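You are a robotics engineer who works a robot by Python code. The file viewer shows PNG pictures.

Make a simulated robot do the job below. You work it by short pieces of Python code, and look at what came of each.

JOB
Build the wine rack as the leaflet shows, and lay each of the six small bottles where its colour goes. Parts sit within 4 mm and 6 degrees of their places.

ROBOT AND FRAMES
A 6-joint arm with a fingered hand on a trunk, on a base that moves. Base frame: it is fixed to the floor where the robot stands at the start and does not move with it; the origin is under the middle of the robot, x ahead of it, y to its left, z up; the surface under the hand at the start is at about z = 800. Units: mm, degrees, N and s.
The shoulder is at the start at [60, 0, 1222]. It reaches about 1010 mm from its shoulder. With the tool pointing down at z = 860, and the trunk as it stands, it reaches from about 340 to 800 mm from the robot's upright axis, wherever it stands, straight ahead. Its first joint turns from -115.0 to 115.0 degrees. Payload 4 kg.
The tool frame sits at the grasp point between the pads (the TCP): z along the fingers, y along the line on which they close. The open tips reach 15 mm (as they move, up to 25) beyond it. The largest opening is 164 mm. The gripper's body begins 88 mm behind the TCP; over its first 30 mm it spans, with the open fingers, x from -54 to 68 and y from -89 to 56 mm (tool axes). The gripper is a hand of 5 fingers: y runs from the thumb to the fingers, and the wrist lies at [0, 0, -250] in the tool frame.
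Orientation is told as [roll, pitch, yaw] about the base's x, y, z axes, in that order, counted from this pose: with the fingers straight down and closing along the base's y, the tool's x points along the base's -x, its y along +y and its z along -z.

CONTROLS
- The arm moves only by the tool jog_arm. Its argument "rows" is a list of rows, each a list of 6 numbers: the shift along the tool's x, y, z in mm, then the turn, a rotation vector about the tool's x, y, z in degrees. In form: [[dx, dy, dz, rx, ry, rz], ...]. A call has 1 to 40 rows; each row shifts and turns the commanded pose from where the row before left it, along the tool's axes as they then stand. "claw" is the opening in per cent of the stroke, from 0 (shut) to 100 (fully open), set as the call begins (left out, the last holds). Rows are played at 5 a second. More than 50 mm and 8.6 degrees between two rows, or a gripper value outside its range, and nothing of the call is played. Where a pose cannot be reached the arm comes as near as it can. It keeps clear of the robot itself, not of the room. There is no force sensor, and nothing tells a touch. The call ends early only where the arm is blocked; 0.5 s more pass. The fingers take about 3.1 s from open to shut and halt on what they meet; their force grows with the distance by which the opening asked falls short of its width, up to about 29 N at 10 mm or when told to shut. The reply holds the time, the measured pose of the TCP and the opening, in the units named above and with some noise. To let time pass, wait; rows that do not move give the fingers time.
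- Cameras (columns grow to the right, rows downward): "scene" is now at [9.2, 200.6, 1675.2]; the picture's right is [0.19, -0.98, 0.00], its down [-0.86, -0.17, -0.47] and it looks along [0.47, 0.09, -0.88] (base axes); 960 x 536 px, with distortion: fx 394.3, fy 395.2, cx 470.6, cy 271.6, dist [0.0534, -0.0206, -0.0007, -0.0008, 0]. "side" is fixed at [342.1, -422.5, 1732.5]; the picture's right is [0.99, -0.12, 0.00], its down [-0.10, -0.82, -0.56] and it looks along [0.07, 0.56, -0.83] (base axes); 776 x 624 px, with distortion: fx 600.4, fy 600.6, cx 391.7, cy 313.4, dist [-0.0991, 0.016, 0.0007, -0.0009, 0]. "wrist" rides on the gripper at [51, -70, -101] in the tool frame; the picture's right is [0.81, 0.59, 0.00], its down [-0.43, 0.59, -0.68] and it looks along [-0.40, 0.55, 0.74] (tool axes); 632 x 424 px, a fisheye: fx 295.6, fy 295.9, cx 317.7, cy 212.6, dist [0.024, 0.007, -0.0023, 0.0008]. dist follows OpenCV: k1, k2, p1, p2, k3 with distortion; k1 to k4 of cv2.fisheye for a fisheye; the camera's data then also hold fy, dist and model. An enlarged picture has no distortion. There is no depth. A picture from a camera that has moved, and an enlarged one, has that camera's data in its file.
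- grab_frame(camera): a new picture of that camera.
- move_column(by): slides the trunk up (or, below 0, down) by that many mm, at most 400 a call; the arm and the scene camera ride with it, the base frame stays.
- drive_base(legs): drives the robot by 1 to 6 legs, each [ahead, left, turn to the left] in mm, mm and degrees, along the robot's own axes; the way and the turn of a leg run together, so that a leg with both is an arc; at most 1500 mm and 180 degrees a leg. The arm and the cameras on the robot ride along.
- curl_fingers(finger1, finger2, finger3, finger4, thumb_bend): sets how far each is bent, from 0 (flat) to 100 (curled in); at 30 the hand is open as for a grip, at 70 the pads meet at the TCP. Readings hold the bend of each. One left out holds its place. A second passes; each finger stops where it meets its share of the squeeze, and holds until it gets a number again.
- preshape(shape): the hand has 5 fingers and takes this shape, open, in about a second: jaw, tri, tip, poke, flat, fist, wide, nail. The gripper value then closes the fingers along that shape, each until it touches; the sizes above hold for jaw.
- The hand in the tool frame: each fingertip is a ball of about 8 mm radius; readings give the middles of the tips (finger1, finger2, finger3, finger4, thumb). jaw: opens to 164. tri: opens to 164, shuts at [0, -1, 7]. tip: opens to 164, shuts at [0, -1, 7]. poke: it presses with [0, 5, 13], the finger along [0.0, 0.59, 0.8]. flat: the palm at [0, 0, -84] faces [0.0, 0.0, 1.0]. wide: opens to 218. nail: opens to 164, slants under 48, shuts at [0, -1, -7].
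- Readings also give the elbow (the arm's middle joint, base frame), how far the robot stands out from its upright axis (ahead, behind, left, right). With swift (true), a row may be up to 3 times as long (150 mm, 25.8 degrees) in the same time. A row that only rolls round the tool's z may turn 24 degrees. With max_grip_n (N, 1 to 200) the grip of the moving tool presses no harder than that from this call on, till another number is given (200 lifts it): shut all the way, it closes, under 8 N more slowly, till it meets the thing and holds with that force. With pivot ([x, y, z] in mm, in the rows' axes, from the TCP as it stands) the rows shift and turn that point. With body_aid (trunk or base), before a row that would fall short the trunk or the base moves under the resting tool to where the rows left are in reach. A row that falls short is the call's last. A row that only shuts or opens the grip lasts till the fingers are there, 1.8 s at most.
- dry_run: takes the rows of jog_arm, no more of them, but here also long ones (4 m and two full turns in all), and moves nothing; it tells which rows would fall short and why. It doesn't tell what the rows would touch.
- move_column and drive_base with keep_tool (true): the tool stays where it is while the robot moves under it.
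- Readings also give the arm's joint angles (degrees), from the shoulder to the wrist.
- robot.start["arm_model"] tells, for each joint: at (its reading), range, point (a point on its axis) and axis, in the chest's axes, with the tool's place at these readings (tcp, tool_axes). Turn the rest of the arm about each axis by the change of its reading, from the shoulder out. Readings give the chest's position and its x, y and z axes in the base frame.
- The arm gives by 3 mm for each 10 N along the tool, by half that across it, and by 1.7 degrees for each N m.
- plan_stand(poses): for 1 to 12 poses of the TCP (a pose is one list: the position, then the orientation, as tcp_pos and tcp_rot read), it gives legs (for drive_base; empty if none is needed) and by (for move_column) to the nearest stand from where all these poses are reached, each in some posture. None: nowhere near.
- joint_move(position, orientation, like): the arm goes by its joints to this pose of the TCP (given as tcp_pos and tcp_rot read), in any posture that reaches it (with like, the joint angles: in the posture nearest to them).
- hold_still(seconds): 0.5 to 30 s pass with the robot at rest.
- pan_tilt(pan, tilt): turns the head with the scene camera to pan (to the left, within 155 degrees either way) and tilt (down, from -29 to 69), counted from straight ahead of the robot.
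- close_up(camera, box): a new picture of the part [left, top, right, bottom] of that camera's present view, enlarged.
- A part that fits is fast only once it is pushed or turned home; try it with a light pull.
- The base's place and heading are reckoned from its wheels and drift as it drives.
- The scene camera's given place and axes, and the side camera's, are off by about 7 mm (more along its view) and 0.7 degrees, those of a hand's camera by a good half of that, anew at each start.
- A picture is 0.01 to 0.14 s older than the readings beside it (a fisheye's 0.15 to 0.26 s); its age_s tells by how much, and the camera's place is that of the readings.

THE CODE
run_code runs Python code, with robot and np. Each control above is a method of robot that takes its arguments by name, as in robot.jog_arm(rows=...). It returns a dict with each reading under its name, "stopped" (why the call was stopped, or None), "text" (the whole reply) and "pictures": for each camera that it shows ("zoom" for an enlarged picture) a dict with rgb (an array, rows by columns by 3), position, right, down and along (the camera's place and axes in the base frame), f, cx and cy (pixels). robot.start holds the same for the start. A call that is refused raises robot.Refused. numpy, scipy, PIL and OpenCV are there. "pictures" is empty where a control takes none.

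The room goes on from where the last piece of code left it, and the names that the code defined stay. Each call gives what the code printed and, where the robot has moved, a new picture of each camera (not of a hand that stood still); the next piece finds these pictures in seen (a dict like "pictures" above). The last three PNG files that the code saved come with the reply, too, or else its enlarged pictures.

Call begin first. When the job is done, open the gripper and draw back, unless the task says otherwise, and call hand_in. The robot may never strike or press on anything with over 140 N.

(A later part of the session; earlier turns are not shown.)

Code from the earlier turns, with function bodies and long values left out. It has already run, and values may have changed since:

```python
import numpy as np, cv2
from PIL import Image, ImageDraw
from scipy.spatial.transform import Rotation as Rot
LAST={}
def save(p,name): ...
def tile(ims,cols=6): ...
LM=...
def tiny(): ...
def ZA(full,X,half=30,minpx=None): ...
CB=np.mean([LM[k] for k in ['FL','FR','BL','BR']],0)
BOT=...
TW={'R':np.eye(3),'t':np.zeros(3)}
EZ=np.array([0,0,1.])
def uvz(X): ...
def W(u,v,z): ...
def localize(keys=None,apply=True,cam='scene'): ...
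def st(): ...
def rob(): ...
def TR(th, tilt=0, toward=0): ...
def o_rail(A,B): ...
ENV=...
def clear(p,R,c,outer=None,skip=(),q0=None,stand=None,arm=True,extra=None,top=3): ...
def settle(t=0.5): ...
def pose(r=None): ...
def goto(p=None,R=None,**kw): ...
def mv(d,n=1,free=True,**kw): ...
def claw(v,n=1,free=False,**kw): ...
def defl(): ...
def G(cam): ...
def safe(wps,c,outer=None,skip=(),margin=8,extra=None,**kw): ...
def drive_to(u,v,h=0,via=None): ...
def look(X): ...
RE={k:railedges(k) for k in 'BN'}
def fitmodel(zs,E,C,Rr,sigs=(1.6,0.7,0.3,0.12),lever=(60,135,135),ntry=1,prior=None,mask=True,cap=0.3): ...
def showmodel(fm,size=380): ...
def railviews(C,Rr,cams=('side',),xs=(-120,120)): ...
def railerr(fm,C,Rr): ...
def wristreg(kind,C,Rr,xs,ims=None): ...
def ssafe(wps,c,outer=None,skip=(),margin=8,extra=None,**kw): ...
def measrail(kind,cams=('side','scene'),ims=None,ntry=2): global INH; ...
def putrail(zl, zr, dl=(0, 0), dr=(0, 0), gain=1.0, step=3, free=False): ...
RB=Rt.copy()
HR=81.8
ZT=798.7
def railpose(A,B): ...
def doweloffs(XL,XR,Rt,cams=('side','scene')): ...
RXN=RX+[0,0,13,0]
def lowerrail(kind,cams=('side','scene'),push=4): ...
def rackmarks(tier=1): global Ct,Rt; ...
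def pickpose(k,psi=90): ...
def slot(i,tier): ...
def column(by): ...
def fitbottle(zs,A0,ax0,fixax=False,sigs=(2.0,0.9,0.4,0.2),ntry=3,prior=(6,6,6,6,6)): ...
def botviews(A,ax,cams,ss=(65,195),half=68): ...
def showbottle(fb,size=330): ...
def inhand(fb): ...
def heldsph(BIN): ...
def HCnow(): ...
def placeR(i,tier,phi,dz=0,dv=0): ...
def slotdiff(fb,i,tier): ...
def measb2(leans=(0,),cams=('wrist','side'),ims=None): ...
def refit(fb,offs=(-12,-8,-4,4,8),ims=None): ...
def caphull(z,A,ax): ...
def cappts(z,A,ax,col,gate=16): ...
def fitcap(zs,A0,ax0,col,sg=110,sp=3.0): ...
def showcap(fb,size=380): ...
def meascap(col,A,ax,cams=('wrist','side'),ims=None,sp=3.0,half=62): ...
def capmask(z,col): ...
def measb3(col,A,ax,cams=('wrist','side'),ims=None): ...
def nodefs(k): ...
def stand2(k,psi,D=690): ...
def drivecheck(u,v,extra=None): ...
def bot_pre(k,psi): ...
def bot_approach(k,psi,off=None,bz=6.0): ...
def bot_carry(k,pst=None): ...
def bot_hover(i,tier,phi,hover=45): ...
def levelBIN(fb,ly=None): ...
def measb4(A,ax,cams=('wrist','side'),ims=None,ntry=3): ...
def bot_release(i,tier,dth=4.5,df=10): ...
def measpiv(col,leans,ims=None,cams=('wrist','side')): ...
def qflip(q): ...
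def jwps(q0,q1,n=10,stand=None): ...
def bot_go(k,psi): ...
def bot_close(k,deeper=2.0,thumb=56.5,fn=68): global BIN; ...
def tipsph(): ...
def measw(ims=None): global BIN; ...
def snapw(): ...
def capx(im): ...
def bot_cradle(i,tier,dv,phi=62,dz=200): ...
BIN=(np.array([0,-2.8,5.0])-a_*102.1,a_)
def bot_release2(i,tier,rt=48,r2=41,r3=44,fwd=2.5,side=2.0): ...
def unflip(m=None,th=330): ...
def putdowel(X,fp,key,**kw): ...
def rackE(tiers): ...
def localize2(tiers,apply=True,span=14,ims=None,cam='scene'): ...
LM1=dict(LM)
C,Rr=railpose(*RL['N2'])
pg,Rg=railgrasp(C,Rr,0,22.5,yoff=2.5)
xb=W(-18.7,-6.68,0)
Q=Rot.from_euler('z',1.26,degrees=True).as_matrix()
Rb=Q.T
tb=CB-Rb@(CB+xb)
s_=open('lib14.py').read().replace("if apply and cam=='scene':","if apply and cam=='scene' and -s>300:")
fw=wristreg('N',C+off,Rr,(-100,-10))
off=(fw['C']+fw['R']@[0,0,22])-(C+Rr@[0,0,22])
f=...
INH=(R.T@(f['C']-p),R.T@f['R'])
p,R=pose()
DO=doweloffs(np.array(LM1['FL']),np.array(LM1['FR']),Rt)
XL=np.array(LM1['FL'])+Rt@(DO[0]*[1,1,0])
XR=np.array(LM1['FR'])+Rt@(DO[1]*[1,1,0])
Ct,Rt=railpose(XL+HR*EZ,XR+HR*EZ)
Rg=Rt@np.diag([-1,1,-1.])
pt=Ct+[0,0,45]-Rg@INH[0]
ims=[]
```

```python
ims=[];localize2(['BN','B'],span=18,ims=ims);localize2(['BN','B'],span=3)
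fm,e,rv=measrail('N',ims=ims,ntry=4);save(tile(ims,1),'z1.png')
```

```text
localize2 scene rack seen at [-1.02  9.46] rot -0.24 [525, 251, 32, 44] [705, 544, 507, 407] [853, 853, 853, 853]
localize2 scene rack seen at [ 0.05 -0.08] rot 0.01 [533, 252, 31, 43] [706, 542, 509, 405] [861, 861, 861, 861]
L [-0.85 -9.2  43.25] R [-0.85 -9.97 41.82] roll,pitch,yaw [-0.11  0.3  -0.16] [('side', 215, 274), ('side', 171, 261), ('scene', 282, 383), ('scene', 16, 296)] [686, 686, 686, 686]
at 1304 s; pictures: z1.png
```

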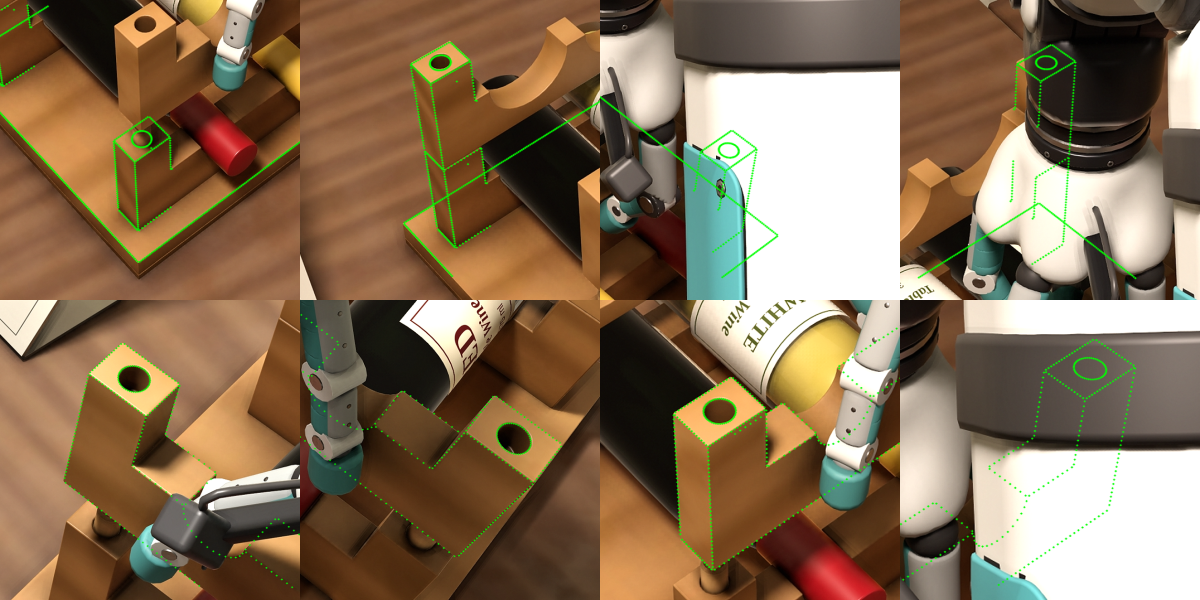

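```python
Ct,Rt=railpose(np.array(LM1['FL'])+HR*EZ,np.array(LM1['FR'])+HR*EZ)
XL=np.array(LM1['FL'])+Rt@[0.2,0.5,0];XR=np.array(LM1['FR'])+Rt@[0.4,0.3,0]
Ct,Rt=railpose(XL+HR*EZ,XR+HR*EZ);ims=[]
putrail(36,37,step=5);putrail(24,27,step=5);settle();fm,e,rv=measrail('N')
putrail(18,21.5,gain=0.8);settle();fm,e,rv=measrail('N',ims=ims)
if max(np.abs(e[0][:2]).max(),np.abs(e[1][:2]).max())>0.7:
    putrail(17.3,21,gain=0.8);settle();fm,e,rv=measrail('N')
save(tile(ims,1),'z1.png')
```

```text
L [ 0.05 -0.28 24.09] R [ 0.03  1.13 26.92] roll,pitch,yaw [ 0.04 -0.6   0.3 ] [('side', 215, 274), ('side', 182, 262), ('scene', 271, 378), ('scene', 12, 295)] [682, 682]
L [ 0.33 -1.34 17.81] R [ 0.28  1.18 22.14] roll,pitch,yaw [ 0.06 -0.92  0.54] [('side', 215, 274), ('side', 183, 262), ('scene', 273, 378), ('scene', 11, 295)] [684, 676]
L [-0.27 -0.25 17.18] R [-0.3   0.62 21.06] roll,pitch,yaw [-0.1  -0.83  0.18] [('side', 212, 274), ('side', 183, 262), ('scene', 270, 379), ('scene', 13, 295)] [679, 679]
at 1308 s; pictures: scene, wrist, side, z1.png
```

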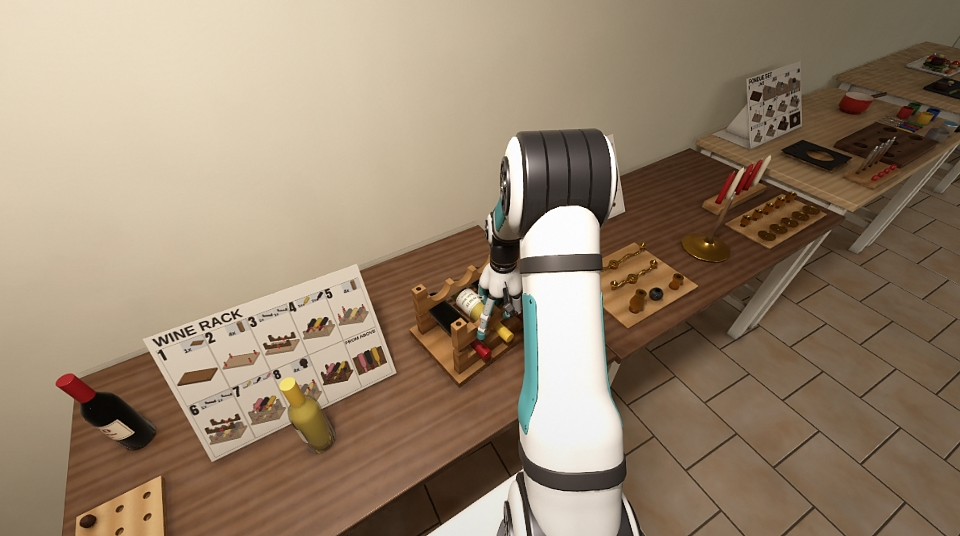

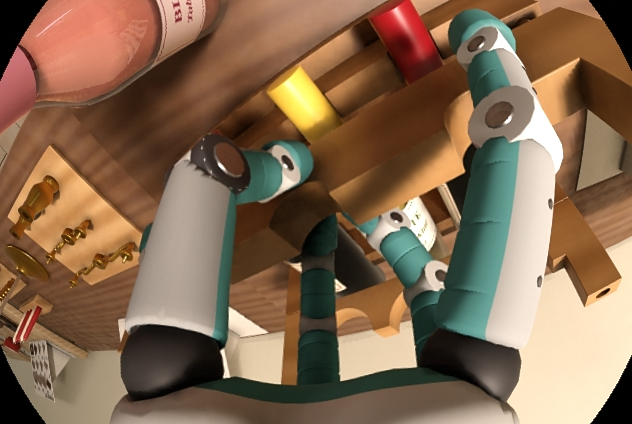

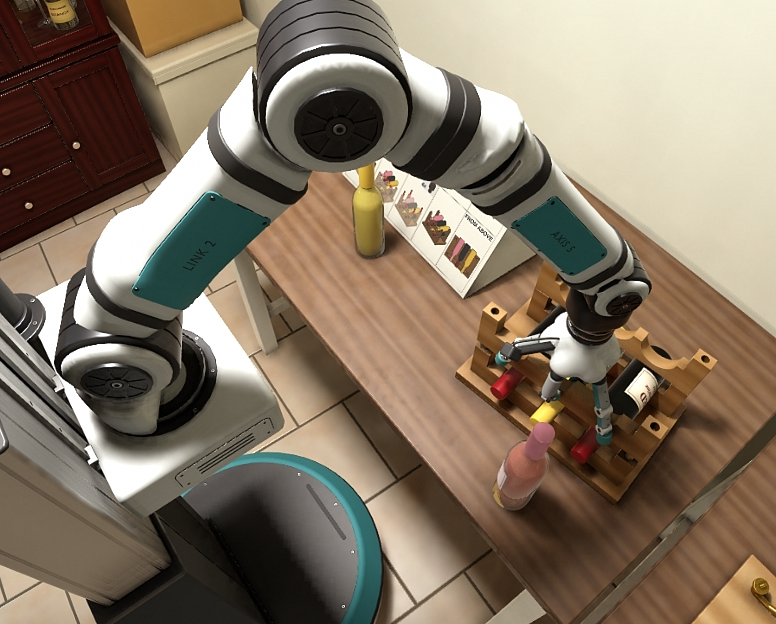

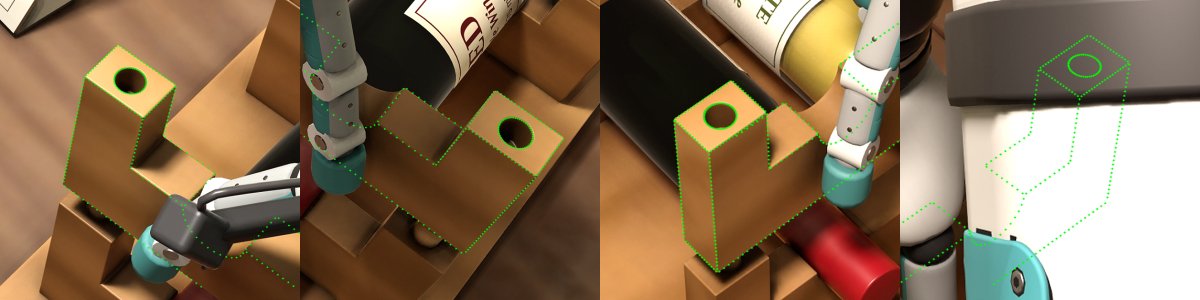

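```python
lowerrail('N');ims=[];fm,e,rv=measrail('N',ims=ims);save(tile(ims,1),'z1.png')
```

```text
L [-0.98 -0.82 10.97] R [-1.01  0.15 14.68] roll,pitch,yaw [-0.04 -0.79  0.21] [('side', 213, 274), ('side', 185, 262), ('scene', 270, 377), ('scene', 23, 293)] [693, 693]
[ 0.57 -0.21 -0.54]
L [-0.02  0.22  3.94] R [-0.05  1.03  8.11] roll,pitch,yaw [-0.08 -0.89  0.17] [('side', 218, 275), ('side', 190, 262), ('scene', 273, 376), ('scene', 22, 294)] [705, 705]
[-0.89  1.1   1.16]
L [-0.65 -0.66  0.36] R [-0.66  0.27  0.13] roll,pitch,yaw [0.27 0.05 0.2 ] [('side', 217, 275), ('side', 178, 262), ('scene', 271, 379), ('scene', 17, 295)] [684, 684]
[ 0.36 -1.78  4.05]
L [-0.64 -0.74  0.64] R [-0.64 -0.05  0.66] roll,pitch,yaw [ 0.3  -0.    0.15] [('side', 215, 275), ('side', 178, 262), ('scene', 267, 379), ('scene', 18, 295)] [680, 679]
at 1314 s; pictures: scene, wrist, side, z1.png
```

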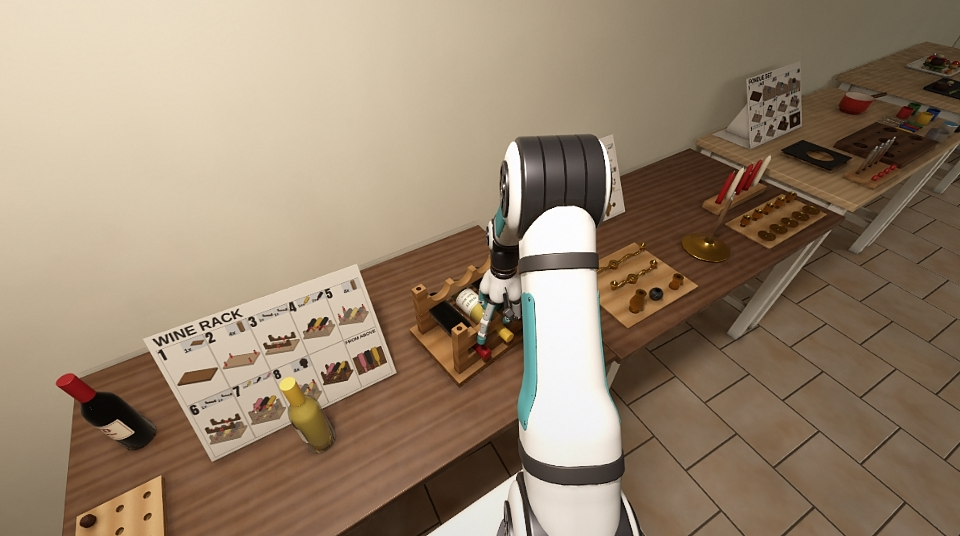

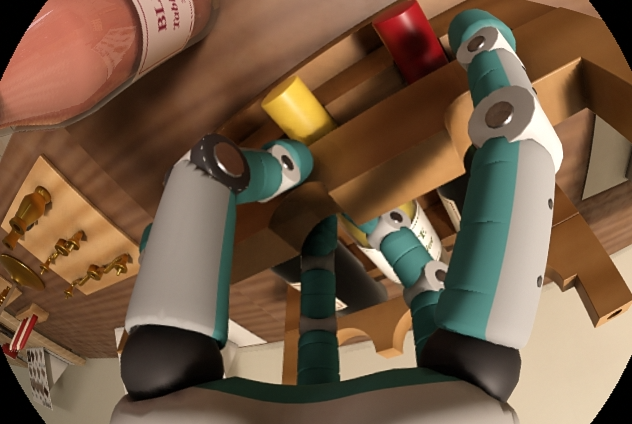

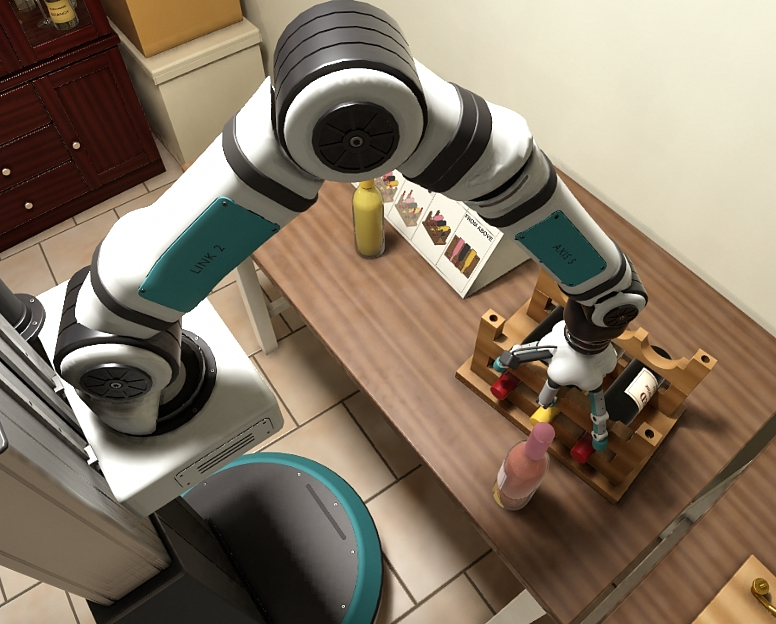

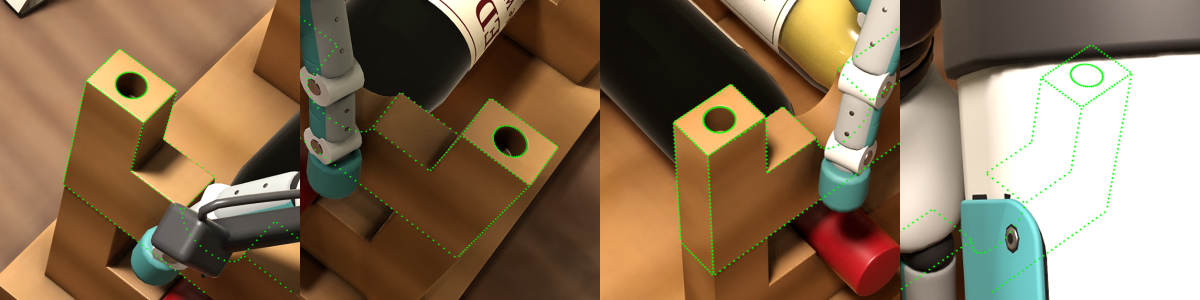

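```python
claw(26,2,max_grip_n=200);mv([0,0,12],3,free=False);mv([0,0,100],6)
ENV['N2']=o_rail(XL+HR*EZ,XR+HR*EZ);ENV.pop('qFL');ENV.pop('qFR')
safe([(np.r_[pose()[0][:2],1170],pose()[1]),(W(-60,480,1190),TR(290))],26,135);settle()
ims=[];localize2(['BN','BN'],span=3,cam='side');localize2(['BN','BN'],span=4)
LM.clear();rackmarks(2);print({k:RB.T@(np.array(v)-CB) for k,v in LM.items()});localize(apply=False)
for i in(-1,0,1): slotdiff(measb4(*slot(i,1),cams=('side','scene')),i,1)
Image.fromarray(ZA(G('side'),CB+[0,0,70],210)['rgb']).save('a.png')
```

```text
path [(70.5, 'rose', 'th'), (83.3, 'N2', 'f1tip'), (137.2, 'wh1', 'f2tip'), (155.8, 'B2', 'f2')] ikerr 0.0 qmin [-22.   2.  95.  -0.  54. -37.] qmax [ 28.  25. 112.  -0.  67.   2.]
localize2 side rack seen at [-0.    0.24] rot -0.17 [326, 332, 440, 267] [577, 563, 509, 483] [1367, 1367, 1367, 1367]
localize2 scene rack seen at [-0.02 -0.36] rot -0.0 [581, 384, 41, 20] [812, 702, 582, 570] [1028, 1028, 1028, 1028]
L [ 0.01 -0.56  0.49] R [ 0.01 -1.06  2.18] roll,pitch,yaw [ 0.33 -0.36 -0.11] [('side', 244, 275), ('side', 232, 262), ('scene', 216, 379), ('scene', 10, 295)] [705, 705]
L [0.8  0.95 0.12] R [0.8  0.64 1.01] roll,pitch,yaw [ 0.1  -0.19 -0.07] [('side', 238, 266), ('side', 209, 243), ('scene', 212, 360), ('scene', 9, 280)] [671, 671]
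{'FL': array([-135.6 ,  -81.13,  163.6 ]), 'FR': array([134.6 , -81.63, 163.6 ]), 'BL': array([-134.57,   80.91,  163.6 ]), 'BR': array([135.63,  80.6 , 163.6 ])}
localize ['FL', 'BL'] shift [-0.52 -0.11] rot -0.073 res [0.06 0.06]
vs slot: at back rail [ 0.93 -0.91 -0.23] at front rail [ 0.17 -0.91  0.61]
vs slot: at back rail [ 0.74 -1.84  0.37] at front rail [ 0.88 -1.8   3.99]
vs slot: at back rail [ 1.33 -1.12  2.61] at front rail [ 0.57 -1.11  3.85]
at 1322 s; pictures: scene, wrist, side, a.png
```

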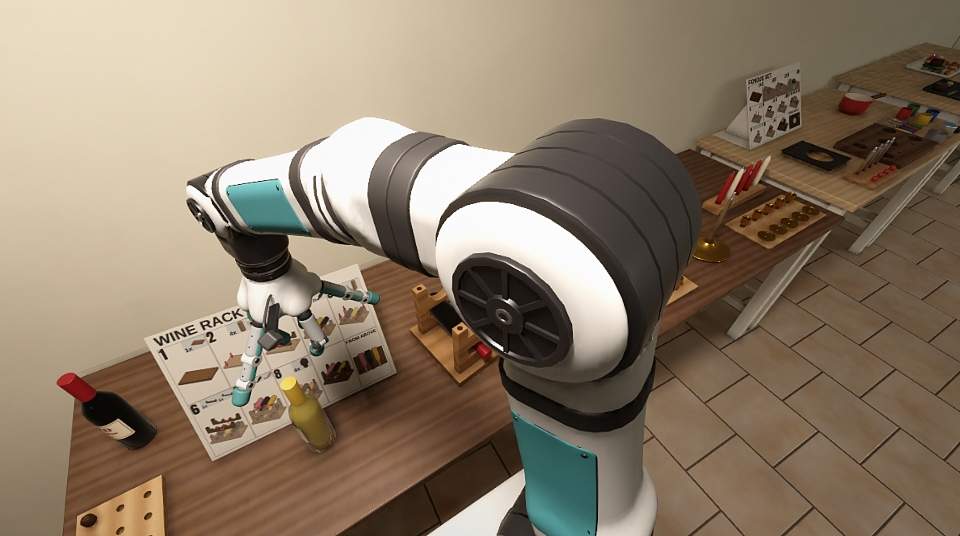

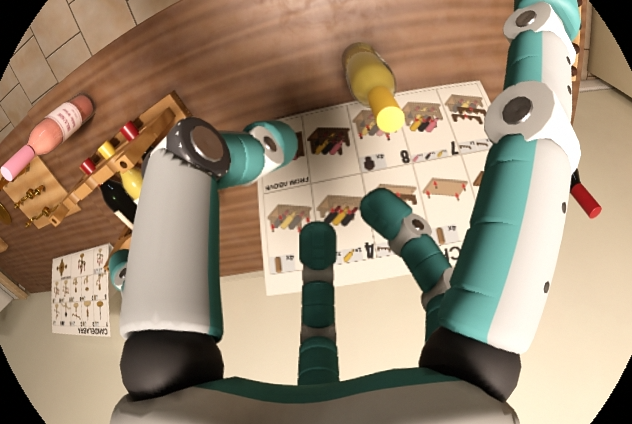

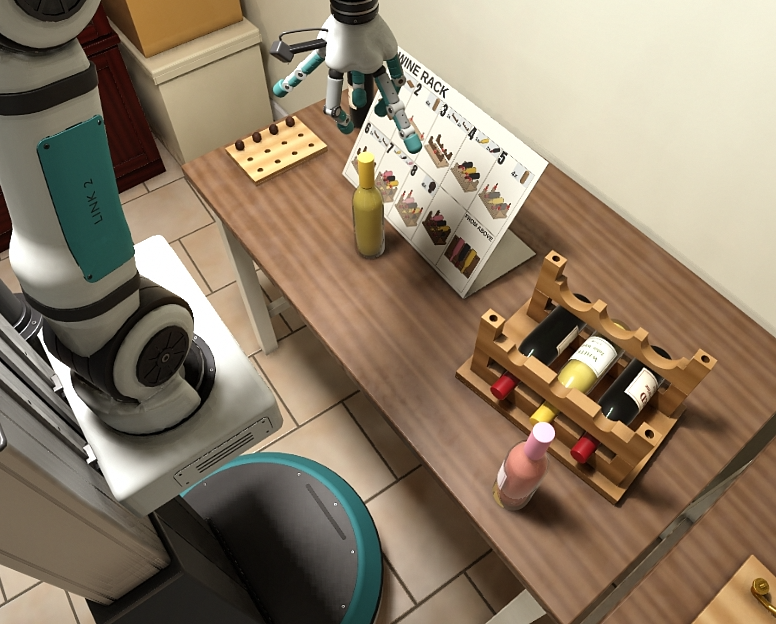

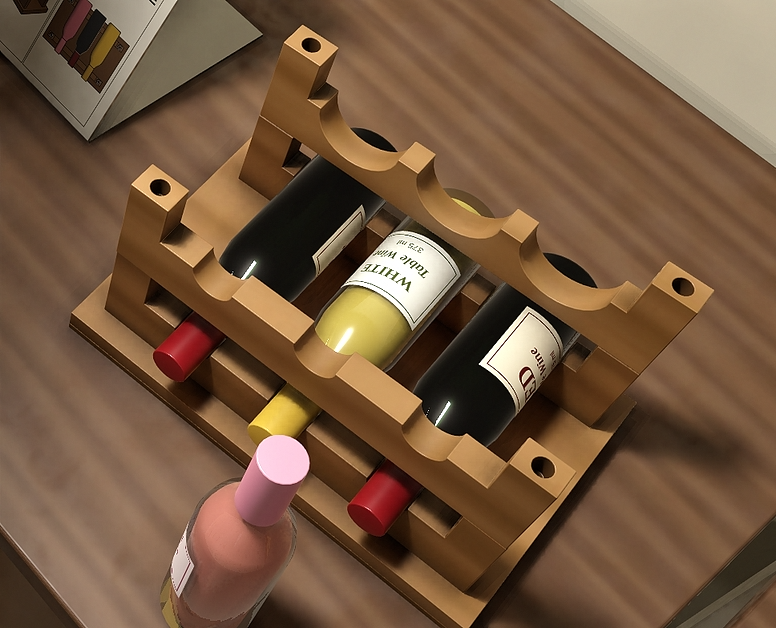

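```python
k='wh1';psi=90;HG=97;BY=-12.
bot_go(k,psi);bot_pre(k,psi)
pg,Rg=pickpose(k,psi);z=Rg[:,2];A0=np.r_[BOT[k],ZT]
fb=fitbottle(botviews(A0,EZ,('wrist',)),A0,EZ,fixax=True,ntry=5);print('wrist',Rg.T@(fb['A']-A0),fb['score'],fb['alt'])
save(showbottle(fb),'b.png')
```

```text
path [(112.8, 'wh1', 'f2tip'), (179.4, 'N2', 'thtip'), (191.2, 'leaflet', 'f3'), (201.3, 'B2', 'f3tip')] ikerr 0.0 qmin [-22.   5. 109.   0.  63. -33.] qmax [  3.   7. 112.   0.  65.   2.]
bend [0.0, 50.0, 50.0, 94.0, 46.0] tips [[117.3, -38.0, -14.5], [28.6, 39.8, 6.4], [-30.2, 40.2, 6.6], [21.2, 6.8, -33.8], [-0.2, -56.7, 5.3]]
drive clearance (158.2, 'wh1', 'f2tip')
robot (array([-125.79, -223.24]), np.float64(-0.28859499791288457)) None
(array([-125.84, -223.33]), np.float64(-0.28859499791288457))
path [(104.6, 'wh1', 'f1tip'), (254.2, 'leaflet', 'f1tip'), (318.6, 'N2', 'f3'), (325.3, 'table', 'f2tip')] ikerr 0.0 qmin [  0.  14.  95.  -0.  63. -21.] qmax [  2.  21. 103.  -0.  64.  88.]
88.18472924496358 54.0 [  1.52   3.38   0.   126.06  -0.11  14.54  90.11] 36.0 [  1.52   1.89   0.   137.9    0.1  -13.81  89.9 ]
path [(122.0, 'wh1', 'f1tip'), (264.6, 'leaflet', 'f1tip'), (310.1, 'table', 'f3tip'), (324.4, 'N2', 'f2')] ikerr 0.0 qmin [  2.   3. 103.  -0.  15.  88.] qmax [  2.  16. 126.   0.  52.  90.]
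path [(154.4, 'wh1', 'thtip'), (305.4, 'table', 'f3tip'), (325.0, 'leaflet', 'f1tip'), (330.2, 'N2', 'f3')] ikerr 0.2 qmin [  2.   2. 132.  -1. -14.  88.] qmax [  2.   2. 138.   2.   1.  90.]
joint_move took 1.4 [1.9, 1.6, 0.0, 138.0, -0.9, -13.8, 91.0]
path [(125.9, 'wh1', 'f3tip'), (283.6, 'table', 'palm'), (306.9, 'N2', 'f3'), (307.6, 'leaflet', 'f3tip')] ikerr 0.0 qmin [  2.   5. 141.  -3. -77.  91.] qmax [  3.  25. 143.  -2. -29.  91.]
column (54.6, 'table', 'f3')
t 1346.4 tcp [291.29 291.83 904.7 ] uvz [-107.09  398.18  904.7 ] rpy [  41.8    89.8  -107.69] w 105.6 J [3.4, 25.1, 0.0, 141.9, -4.4, -76.9, 90.9]
wrist [-0.57  0.22  1.91] [('wrist', 53), ('wrist', 111)] [165, 149, 165, 165, 149]
at 1346 s; pictures: scene, wrist, side, b.png
```

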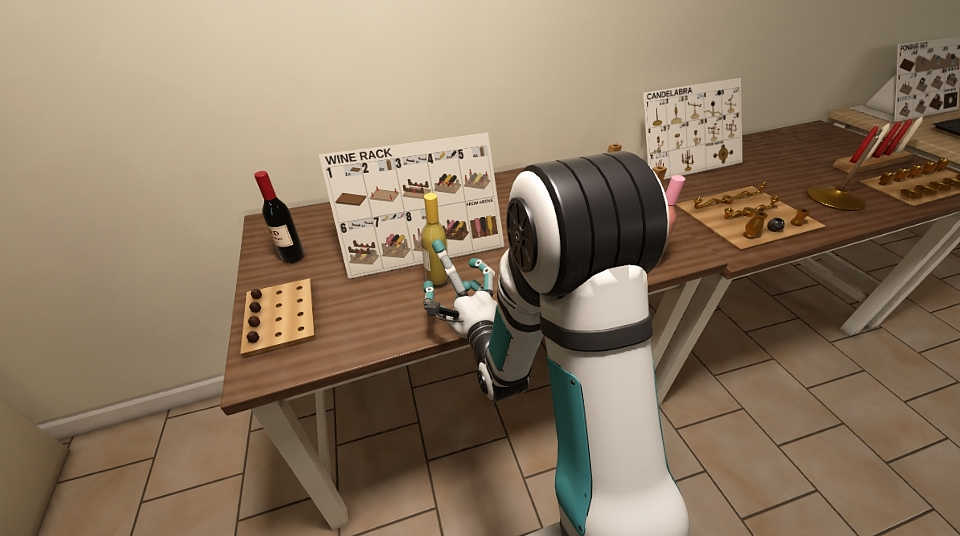

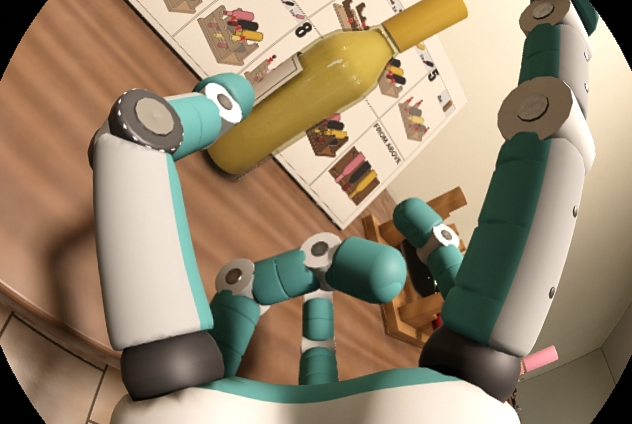

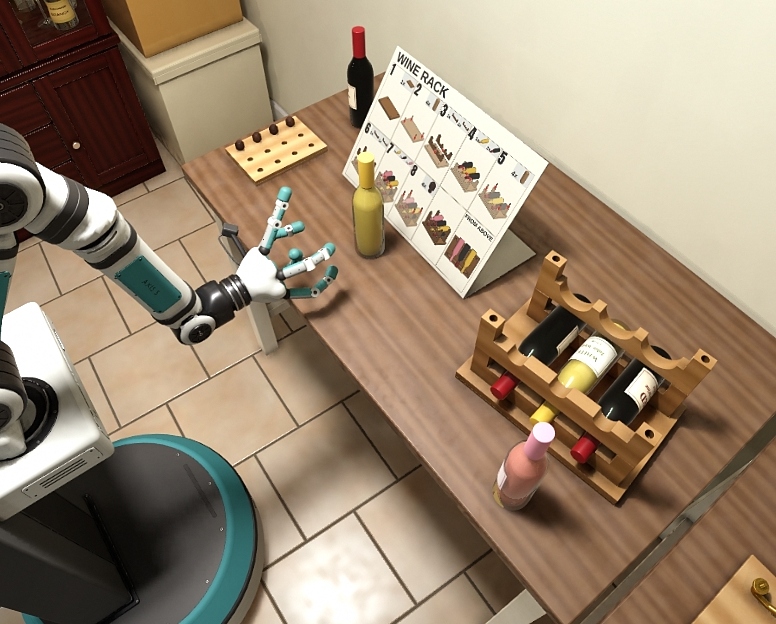

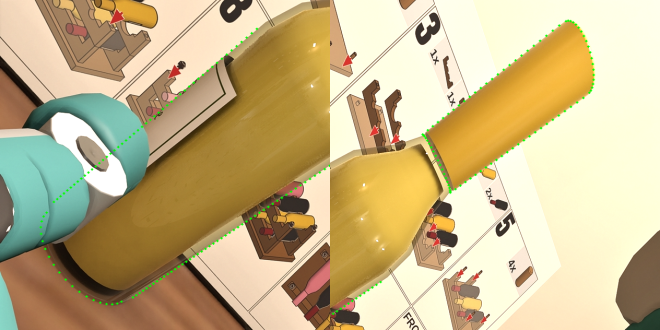

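```python
fb=bot_approach(k,psi,Rg@[0,0.2,1.5],bz=3.5);print(LAST['fingertips'])
```

```text
path [(34.1, 'wh1', 'thtip'), (42.0, 'table', 'palm'), (139.3, 'leaflet', 'f3tip'), (238.6, 'tray', 'th')] ikerr 0.0 qmin [  2.  27. 131.  -4. -76.  91.] qmax [  3.  31. 139.  -3. -73.  91.]
wrist [2.34 0.58 4.51] [('wrist', 47), ('wrist', 106)] [153, 152, 152]
wrist [ 1.35 -1.21  1.99] [('wrist', 78), ('wrist', 75)] [150, 149, 137]
bottle in tool [  0.23 -10.8    5.87] [('wrist', 45), ('wrist', 66)] [110, 110, 110]
[[117.3, -38.0, -14.5], [28.6, 39.8, 6.4], [-30.2, 40.2, 6.6], [19.9, 6.8, -47.0], [-0.2, -56.7, 5.3]]
at 1353 s; pictures: scene, wrist, side, z1.png
```

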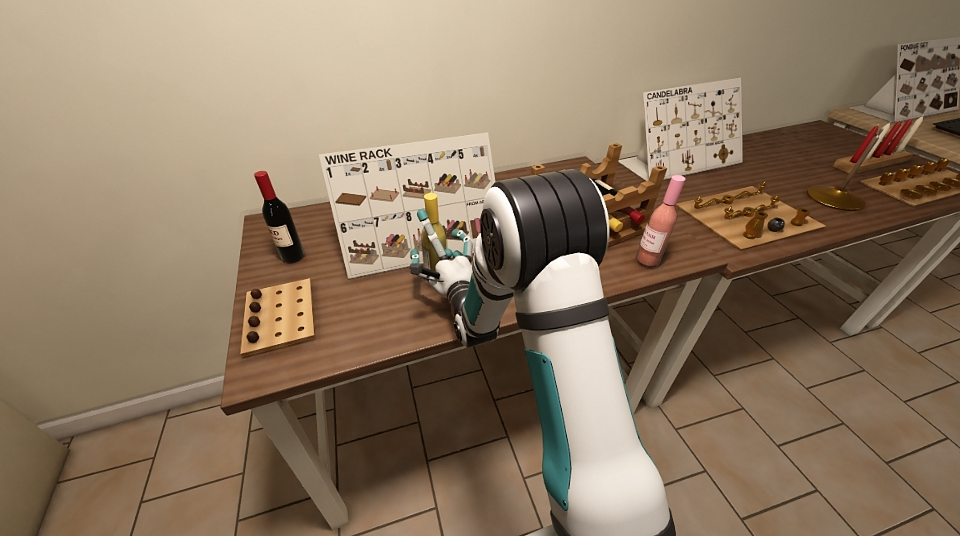

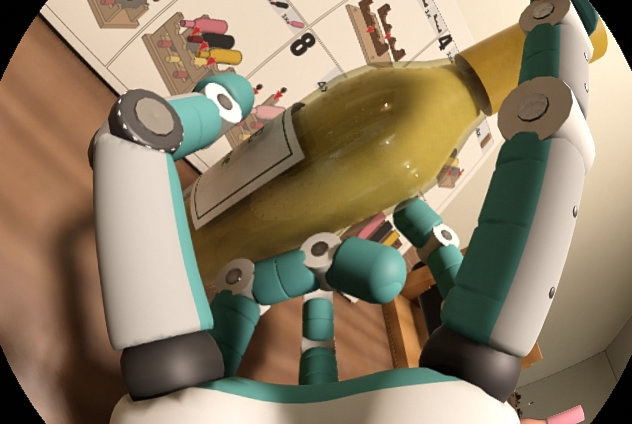

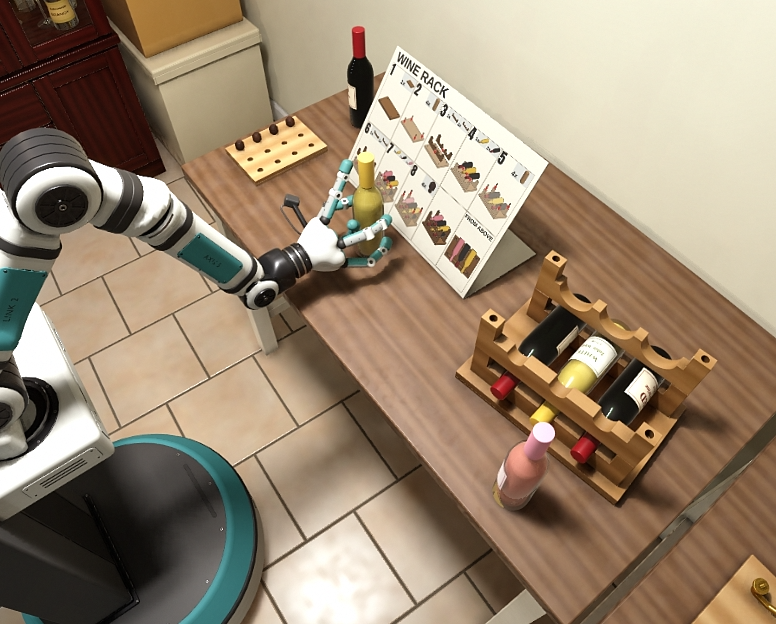

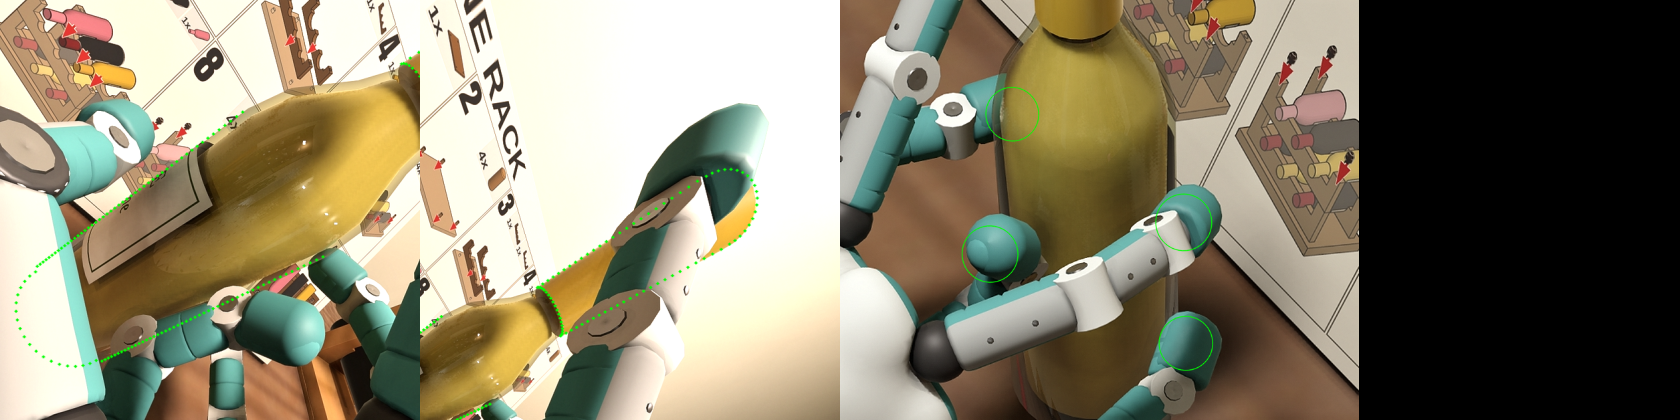

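```python
def bot_meas3(ims=None):
    global BIN
    p,R=pose();t=np.array(LAST['fingertips']);best=None;zs=None
    for lz in(-2,-6,-10):
        a_=np.array([1,-0.02,np.radians(lz)]);a_/=np.linalg.norm(a_);A=p+R@(np.array([0,t[4,1]+34,6])-a_*(HG+4));ax=R@a_
        if zs is None: zs=botviews(A,ax,('side','scene','wrist'),ss=(100,205))
        f=fitbottle(zs,A,ax,ntry=1,prior=(4,4,4,4,4))
        if best is None or max(f['alt'])>max(best['alt']): best=f
    BIN=inhand(best)
    if ims is not None: ims.append(showbottle(best,260))
    return best
def bot_test(k,pits=(18,32)):
    ENV.pop(k,None);ims=[]
    for i in range(4):
        t0=LAST['fingertips'];settle(4);print(LAST['fingertips'])
        if LAST['fingertips']==t0 and i>0: break
    bot_meas3(ims);p0,R0=pose();hs=heldsph(BIN)
    for pit in pits:
        R=Rot.from_rotvec(R0[:,1]*np.radians(-pit)).as_matrix()@R0
        ssafe([(p0+[0,0,6],R)],HCnow(),extra=hs,margin=0,rstep=3);settle(3);print(pit,LAST['fingertips'],LAST['joint angles'][5])
    bot_meas3(ims)
    ssafe([(p0+[0,0,8],R0)],HCnow(),extra=hs,margin=0,rstep=2.5);settle();save(tile(ims,1),'z2.png')
p,R=pose();mv(R[:,1]*1.5+R[:,2]*1.0,2,max_grip_n=200);settle()
bot_close(k,deeper=0);bot_test(k)
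```

```text
bend [0.0, 52.0, 53.0, 100.0, 54.0] tips [[117.3, -38.0, -14.5], [26.9, 29.1, 15.6], [-20.9, 29.2, 16.1], [20.0, 6.8, -46.9], [0.1, -39.8, 6.5]]
103.9 [-0.54 -0.76 -0.81]
[0.86 0.87 0.99] [0.0, 51.0, 53.0, 100.0, 55.0] [[117.3, -38.0, -14.5], [27.8, 30.4, 17.0], [-21.3, 30.4, 16.4], [20.0, 6.8, -46.9], [-0.5, -38.8, 6.0]]
in hand: grip at 95.5 axis y,z [-1.54 11.23] lean y,z [-0.36 -1.29] [('wrist', 30), ('wrist', 85)] [108, 113, 89]
in hand: grip at 98.9 axis y,z [-2.83  6.34] lean y,z [-0.59 -0.66] [('side', 14), ('side', 97), ('scene', 40), ('scene', 136)] [289, 289, 289]
lifted [10.13  6.74 11.74]
[[117.3, -38.0, -14.5], [27.8, 30.4, 17.0], [-21.3, 30.4, 16.4], [20.0, 6.8, -46.9], [-0.5, -38.8, 6.0]]
[[117.3, -38.0, -14.5], [27.8, 30.4, 17.0], [-21.3, 30.4, 16.4], [20.0, 6.8, -46.9], [-0.5, -38.8, 6.0]]
in hand: grip at 98.7 axis y,z [-2.53  7.65] lean y,z [-0.75 -1.33] [('side', 30), ('side', 79), ('scene', 51), ('scene', 139), ('wrist', 26), ('wrist', 57)] [384]
path [(9.4, 'table', 'held'), (55.9, 'leaflet', 'held'), (253.0, 'tray', 'th'), (254.7, 'base', 'f3')] ikerr 0.0 qmin [  2.  24. 120.  -3. -50.  92.] qmax [  2.  28. 121.  -3. -36.  92.]
18 [[117.3, -38.0, -14.5], [27.8, 30.4, 17.0], [-21.3, 30.4, 16.4], [20.0, 6.8, -46.9], [-0.5, -38.8, 6.0]] -36.1
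path [(15.8, 'table', 'held'), (76.7, 'leaflet', 'held'), (258.1, 'N2', 'f2'), (258.9, 'tray', 'th')] ikerr 0.1 qmin [  2.  21. 114.  -8. -24.  93.] qmax [  2.  22. 117.  -5. -13.  97.]
32 [[117.3, -38.0, -14.5], [27.8, 30.4, 17.0], [-21.3, 30.4, 16.4], [20.0, 6.8, -46.9], [-0.5, -38.8, 6.0]] -12.8
in hand: grip at 99.0 axis y,z [-3.25  7.03] lean y,z [-0.76 -1.25] [('side', 27), ('side', 97), ('scene', 28), ('scene', 71), ('wrist', 21), ('wrist', 55)] [301]
path [(13.8, 'table', 'held'), (48.4, 'leaflet', 'held'), (252.4, 'tray', 'th'), (253.5, 'base', 'f3')] ikerr 0.0 qmin [  2.  22. 118.  -4. -64.  91.] qmax [  2.  33. 121.  -2. -26.  93.]
at 1381 s; pictures: scene, wrist, side, z1.png, z2.png
```

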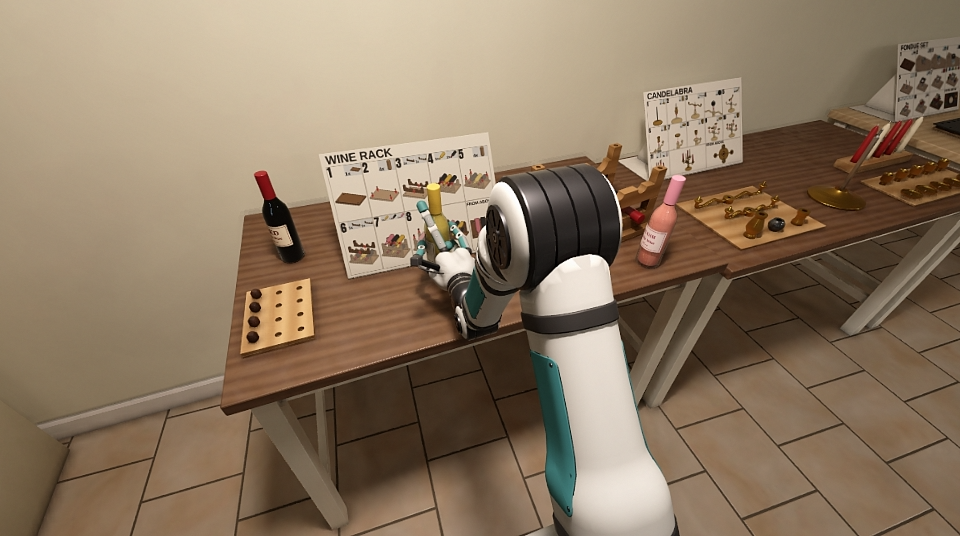

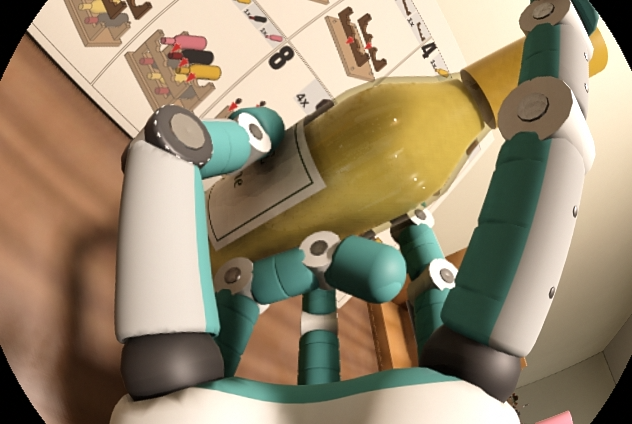

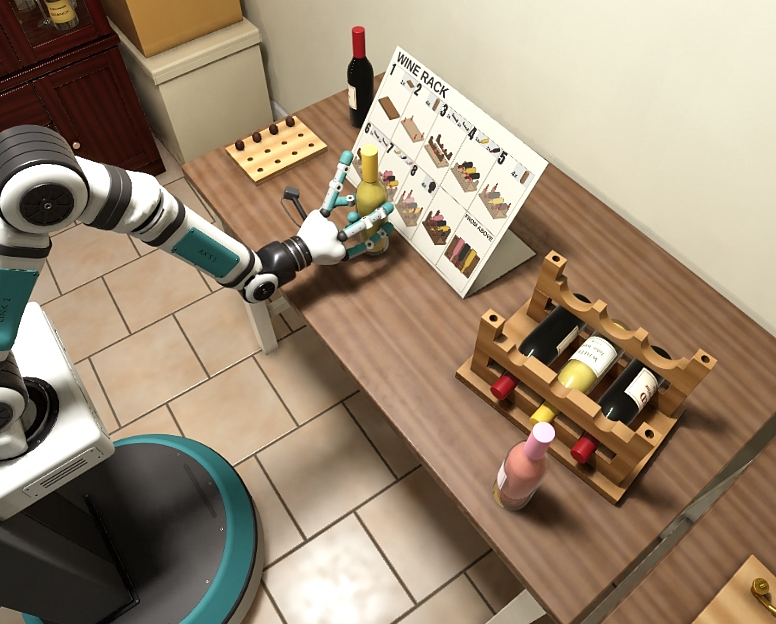

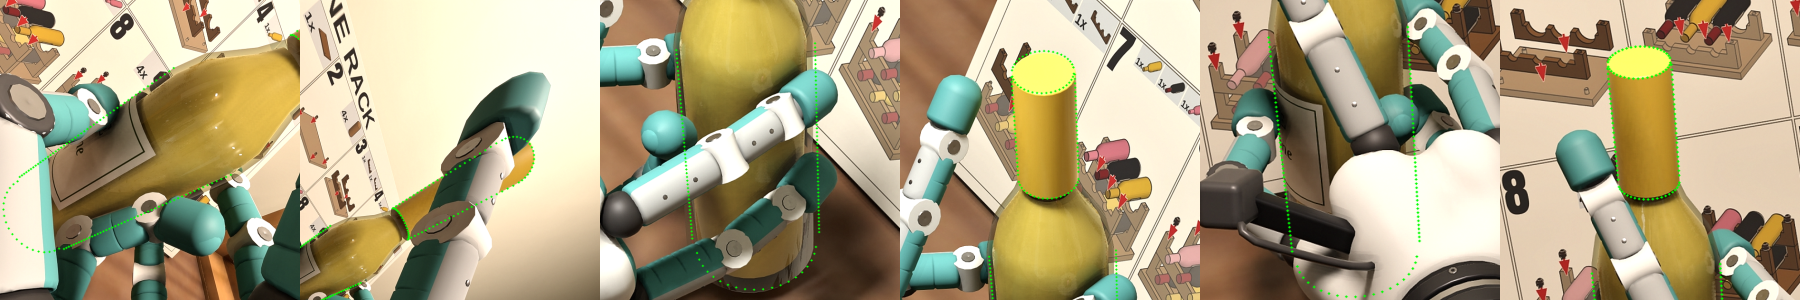

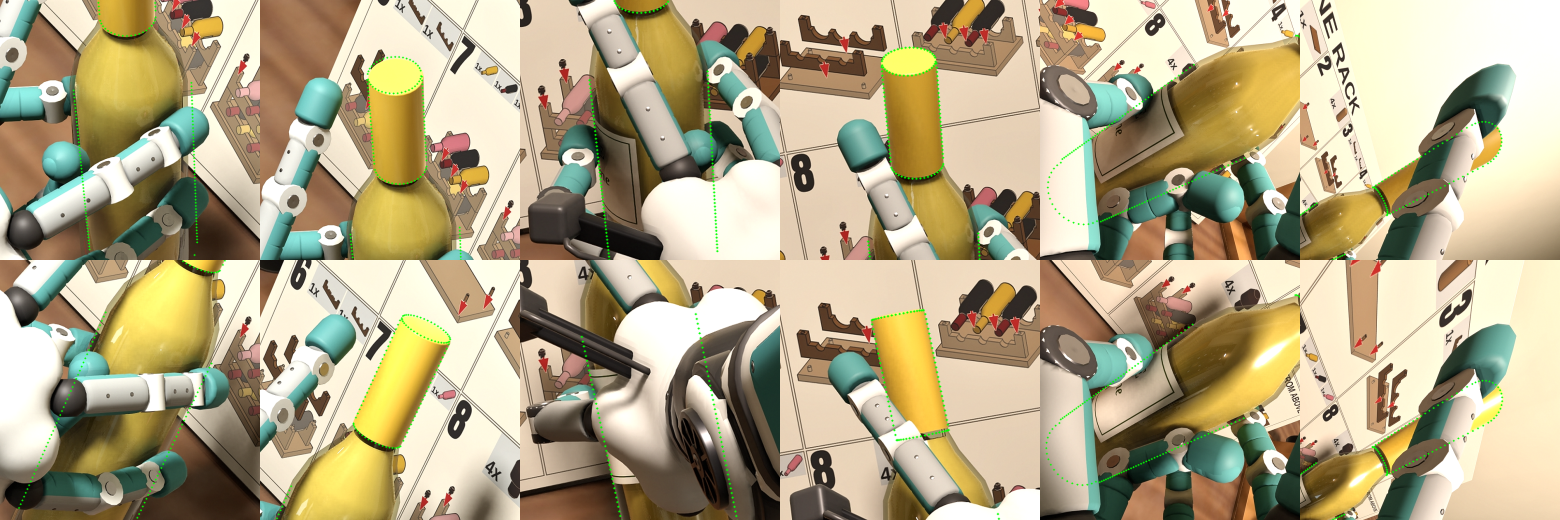

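```python
a_=np.array([1,np.radians(-1.5),np.radians(-1.3)]);a_/=np.linalg.norm(a_);BIN=(np.array([0,-2,7.5])-a_*98.3,a_)
for phi in(12,18,24,30,36):
    print(phi,[clear(*placeR(1,2,phi,0,dv),HCnow(),arm=False,extra=tipsph(),top=2)[0] for dv in(0,-6)])
bot_carry(k);tiny()
```

```text
12 [[(3.0, 'B2', 'f3'), (5.7, 'N2', 'f1tip')], [(5.8, 'N2', 'f1tip'), (8.5, 'B2', 'f3')]]
18 [[(1.4, 'B2', 'f3'), (8.0, 'N2', 'f1tip')], [(7.3, 'B2', 'f3'), (8.1, 'N2', 'f1tip')]]
24 [[(0.3, 'B2', 'f3'), (10.7, 'N2', 'f1tip')], [(6.1, 'B2', 'f3'), (10.8, 'N2', 'f1tip')]]
30 [[(-1.0, 'B2', 'f3'), (13.5, 'N2', 'f1tip')], [(4.7, 'B2', 'f3'), (13.6, 'N2', 'f1tip')]]
36 [[(-2.7, 'B2', 'f3'), (16.7, 'N2', 'f1tip')], [(2.6, 'B2', 'f3'), (16.7, 'N2', 'f1tip')]]
path [(35.4, 'table', 'held'), (58.1, 'leaflet', 'held'), (258.7, 'base', 'f3'), (260.1, 'N2', 'f2')] ikerr 0.0 qmin [  2.  20. 121.  -3. -63.  91.] qmax [  2.  30. 133.  -2. -61.  91.]
chest 209.2758254362804
path [(257.9, 'leaflet', 'held'), (296.2, 'table', 'held'), (312.1, 'N2', 'held'), (353.3, 'B2', 'held')] ikerr 0.0 qmin [  3.   5. 136.  -2. -57.  90.] qmax [  5.  15. 141.   0. -43.  91.]
drive clearance (100.1, 'leaflet', 'held')
robot (array([204.23,  19.38]), np.float64(-0.5885949979128817)) None
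localize ['FL', 'FR', 'BL'] shift [-2.24  0.86] rot 0.075 res [0.35 0.28 0.48]
t 1394.3 tcp [ 688.15  106.29 1206.  ] uvz [ 252.02  649.11 1206.  ] rpy [  -0.2    78.2  -155.61] w 104.0 J [4.6, 4.3, 0.0, 140.8, 0.3, -43.3, 89.9]
[[117.3, -38.0, -14.5], [27.8, 30.4, 17.0], [-21.3, 30.4, 16.4], [20.0, 6.8, -46.9], [-0.5, -38.8, 6.0]]
at 1394 s; pictures: scene, wrist, side, t.png
```

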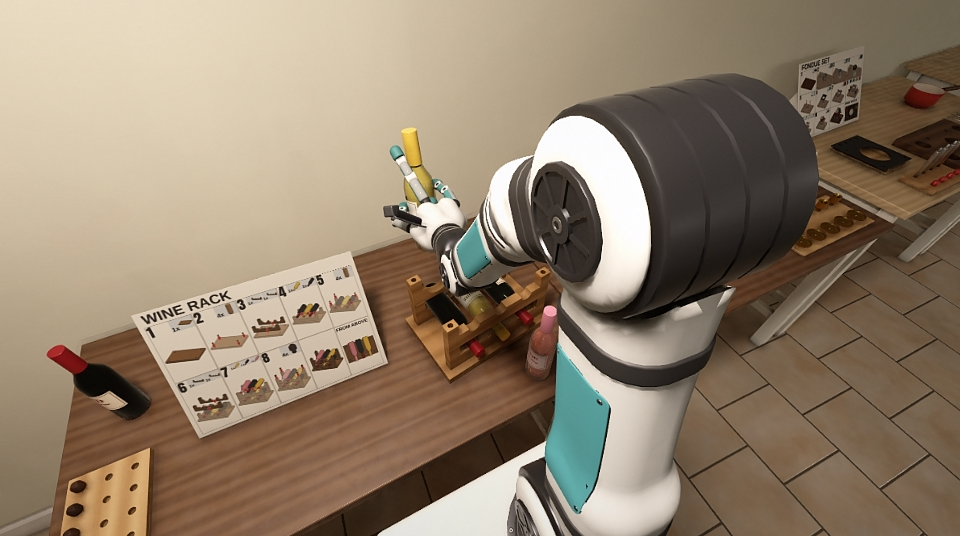

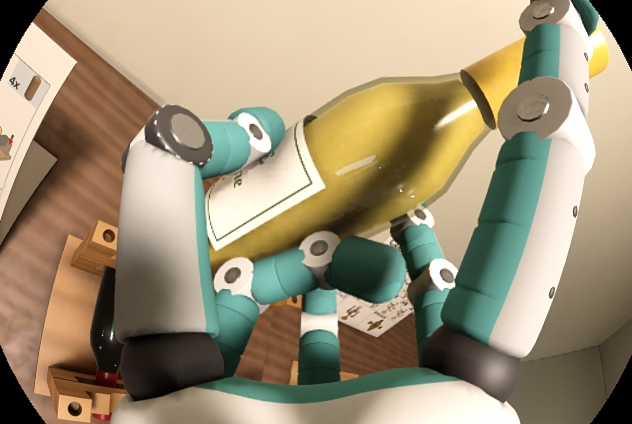

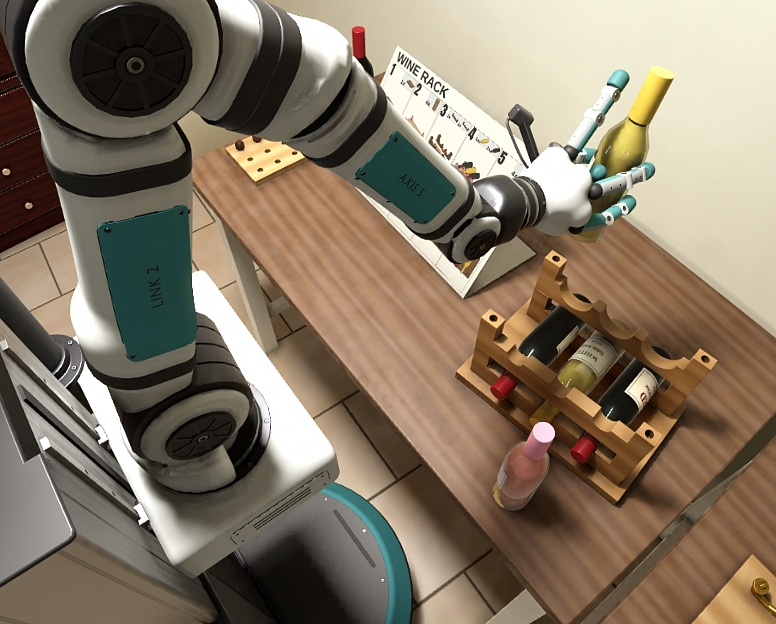

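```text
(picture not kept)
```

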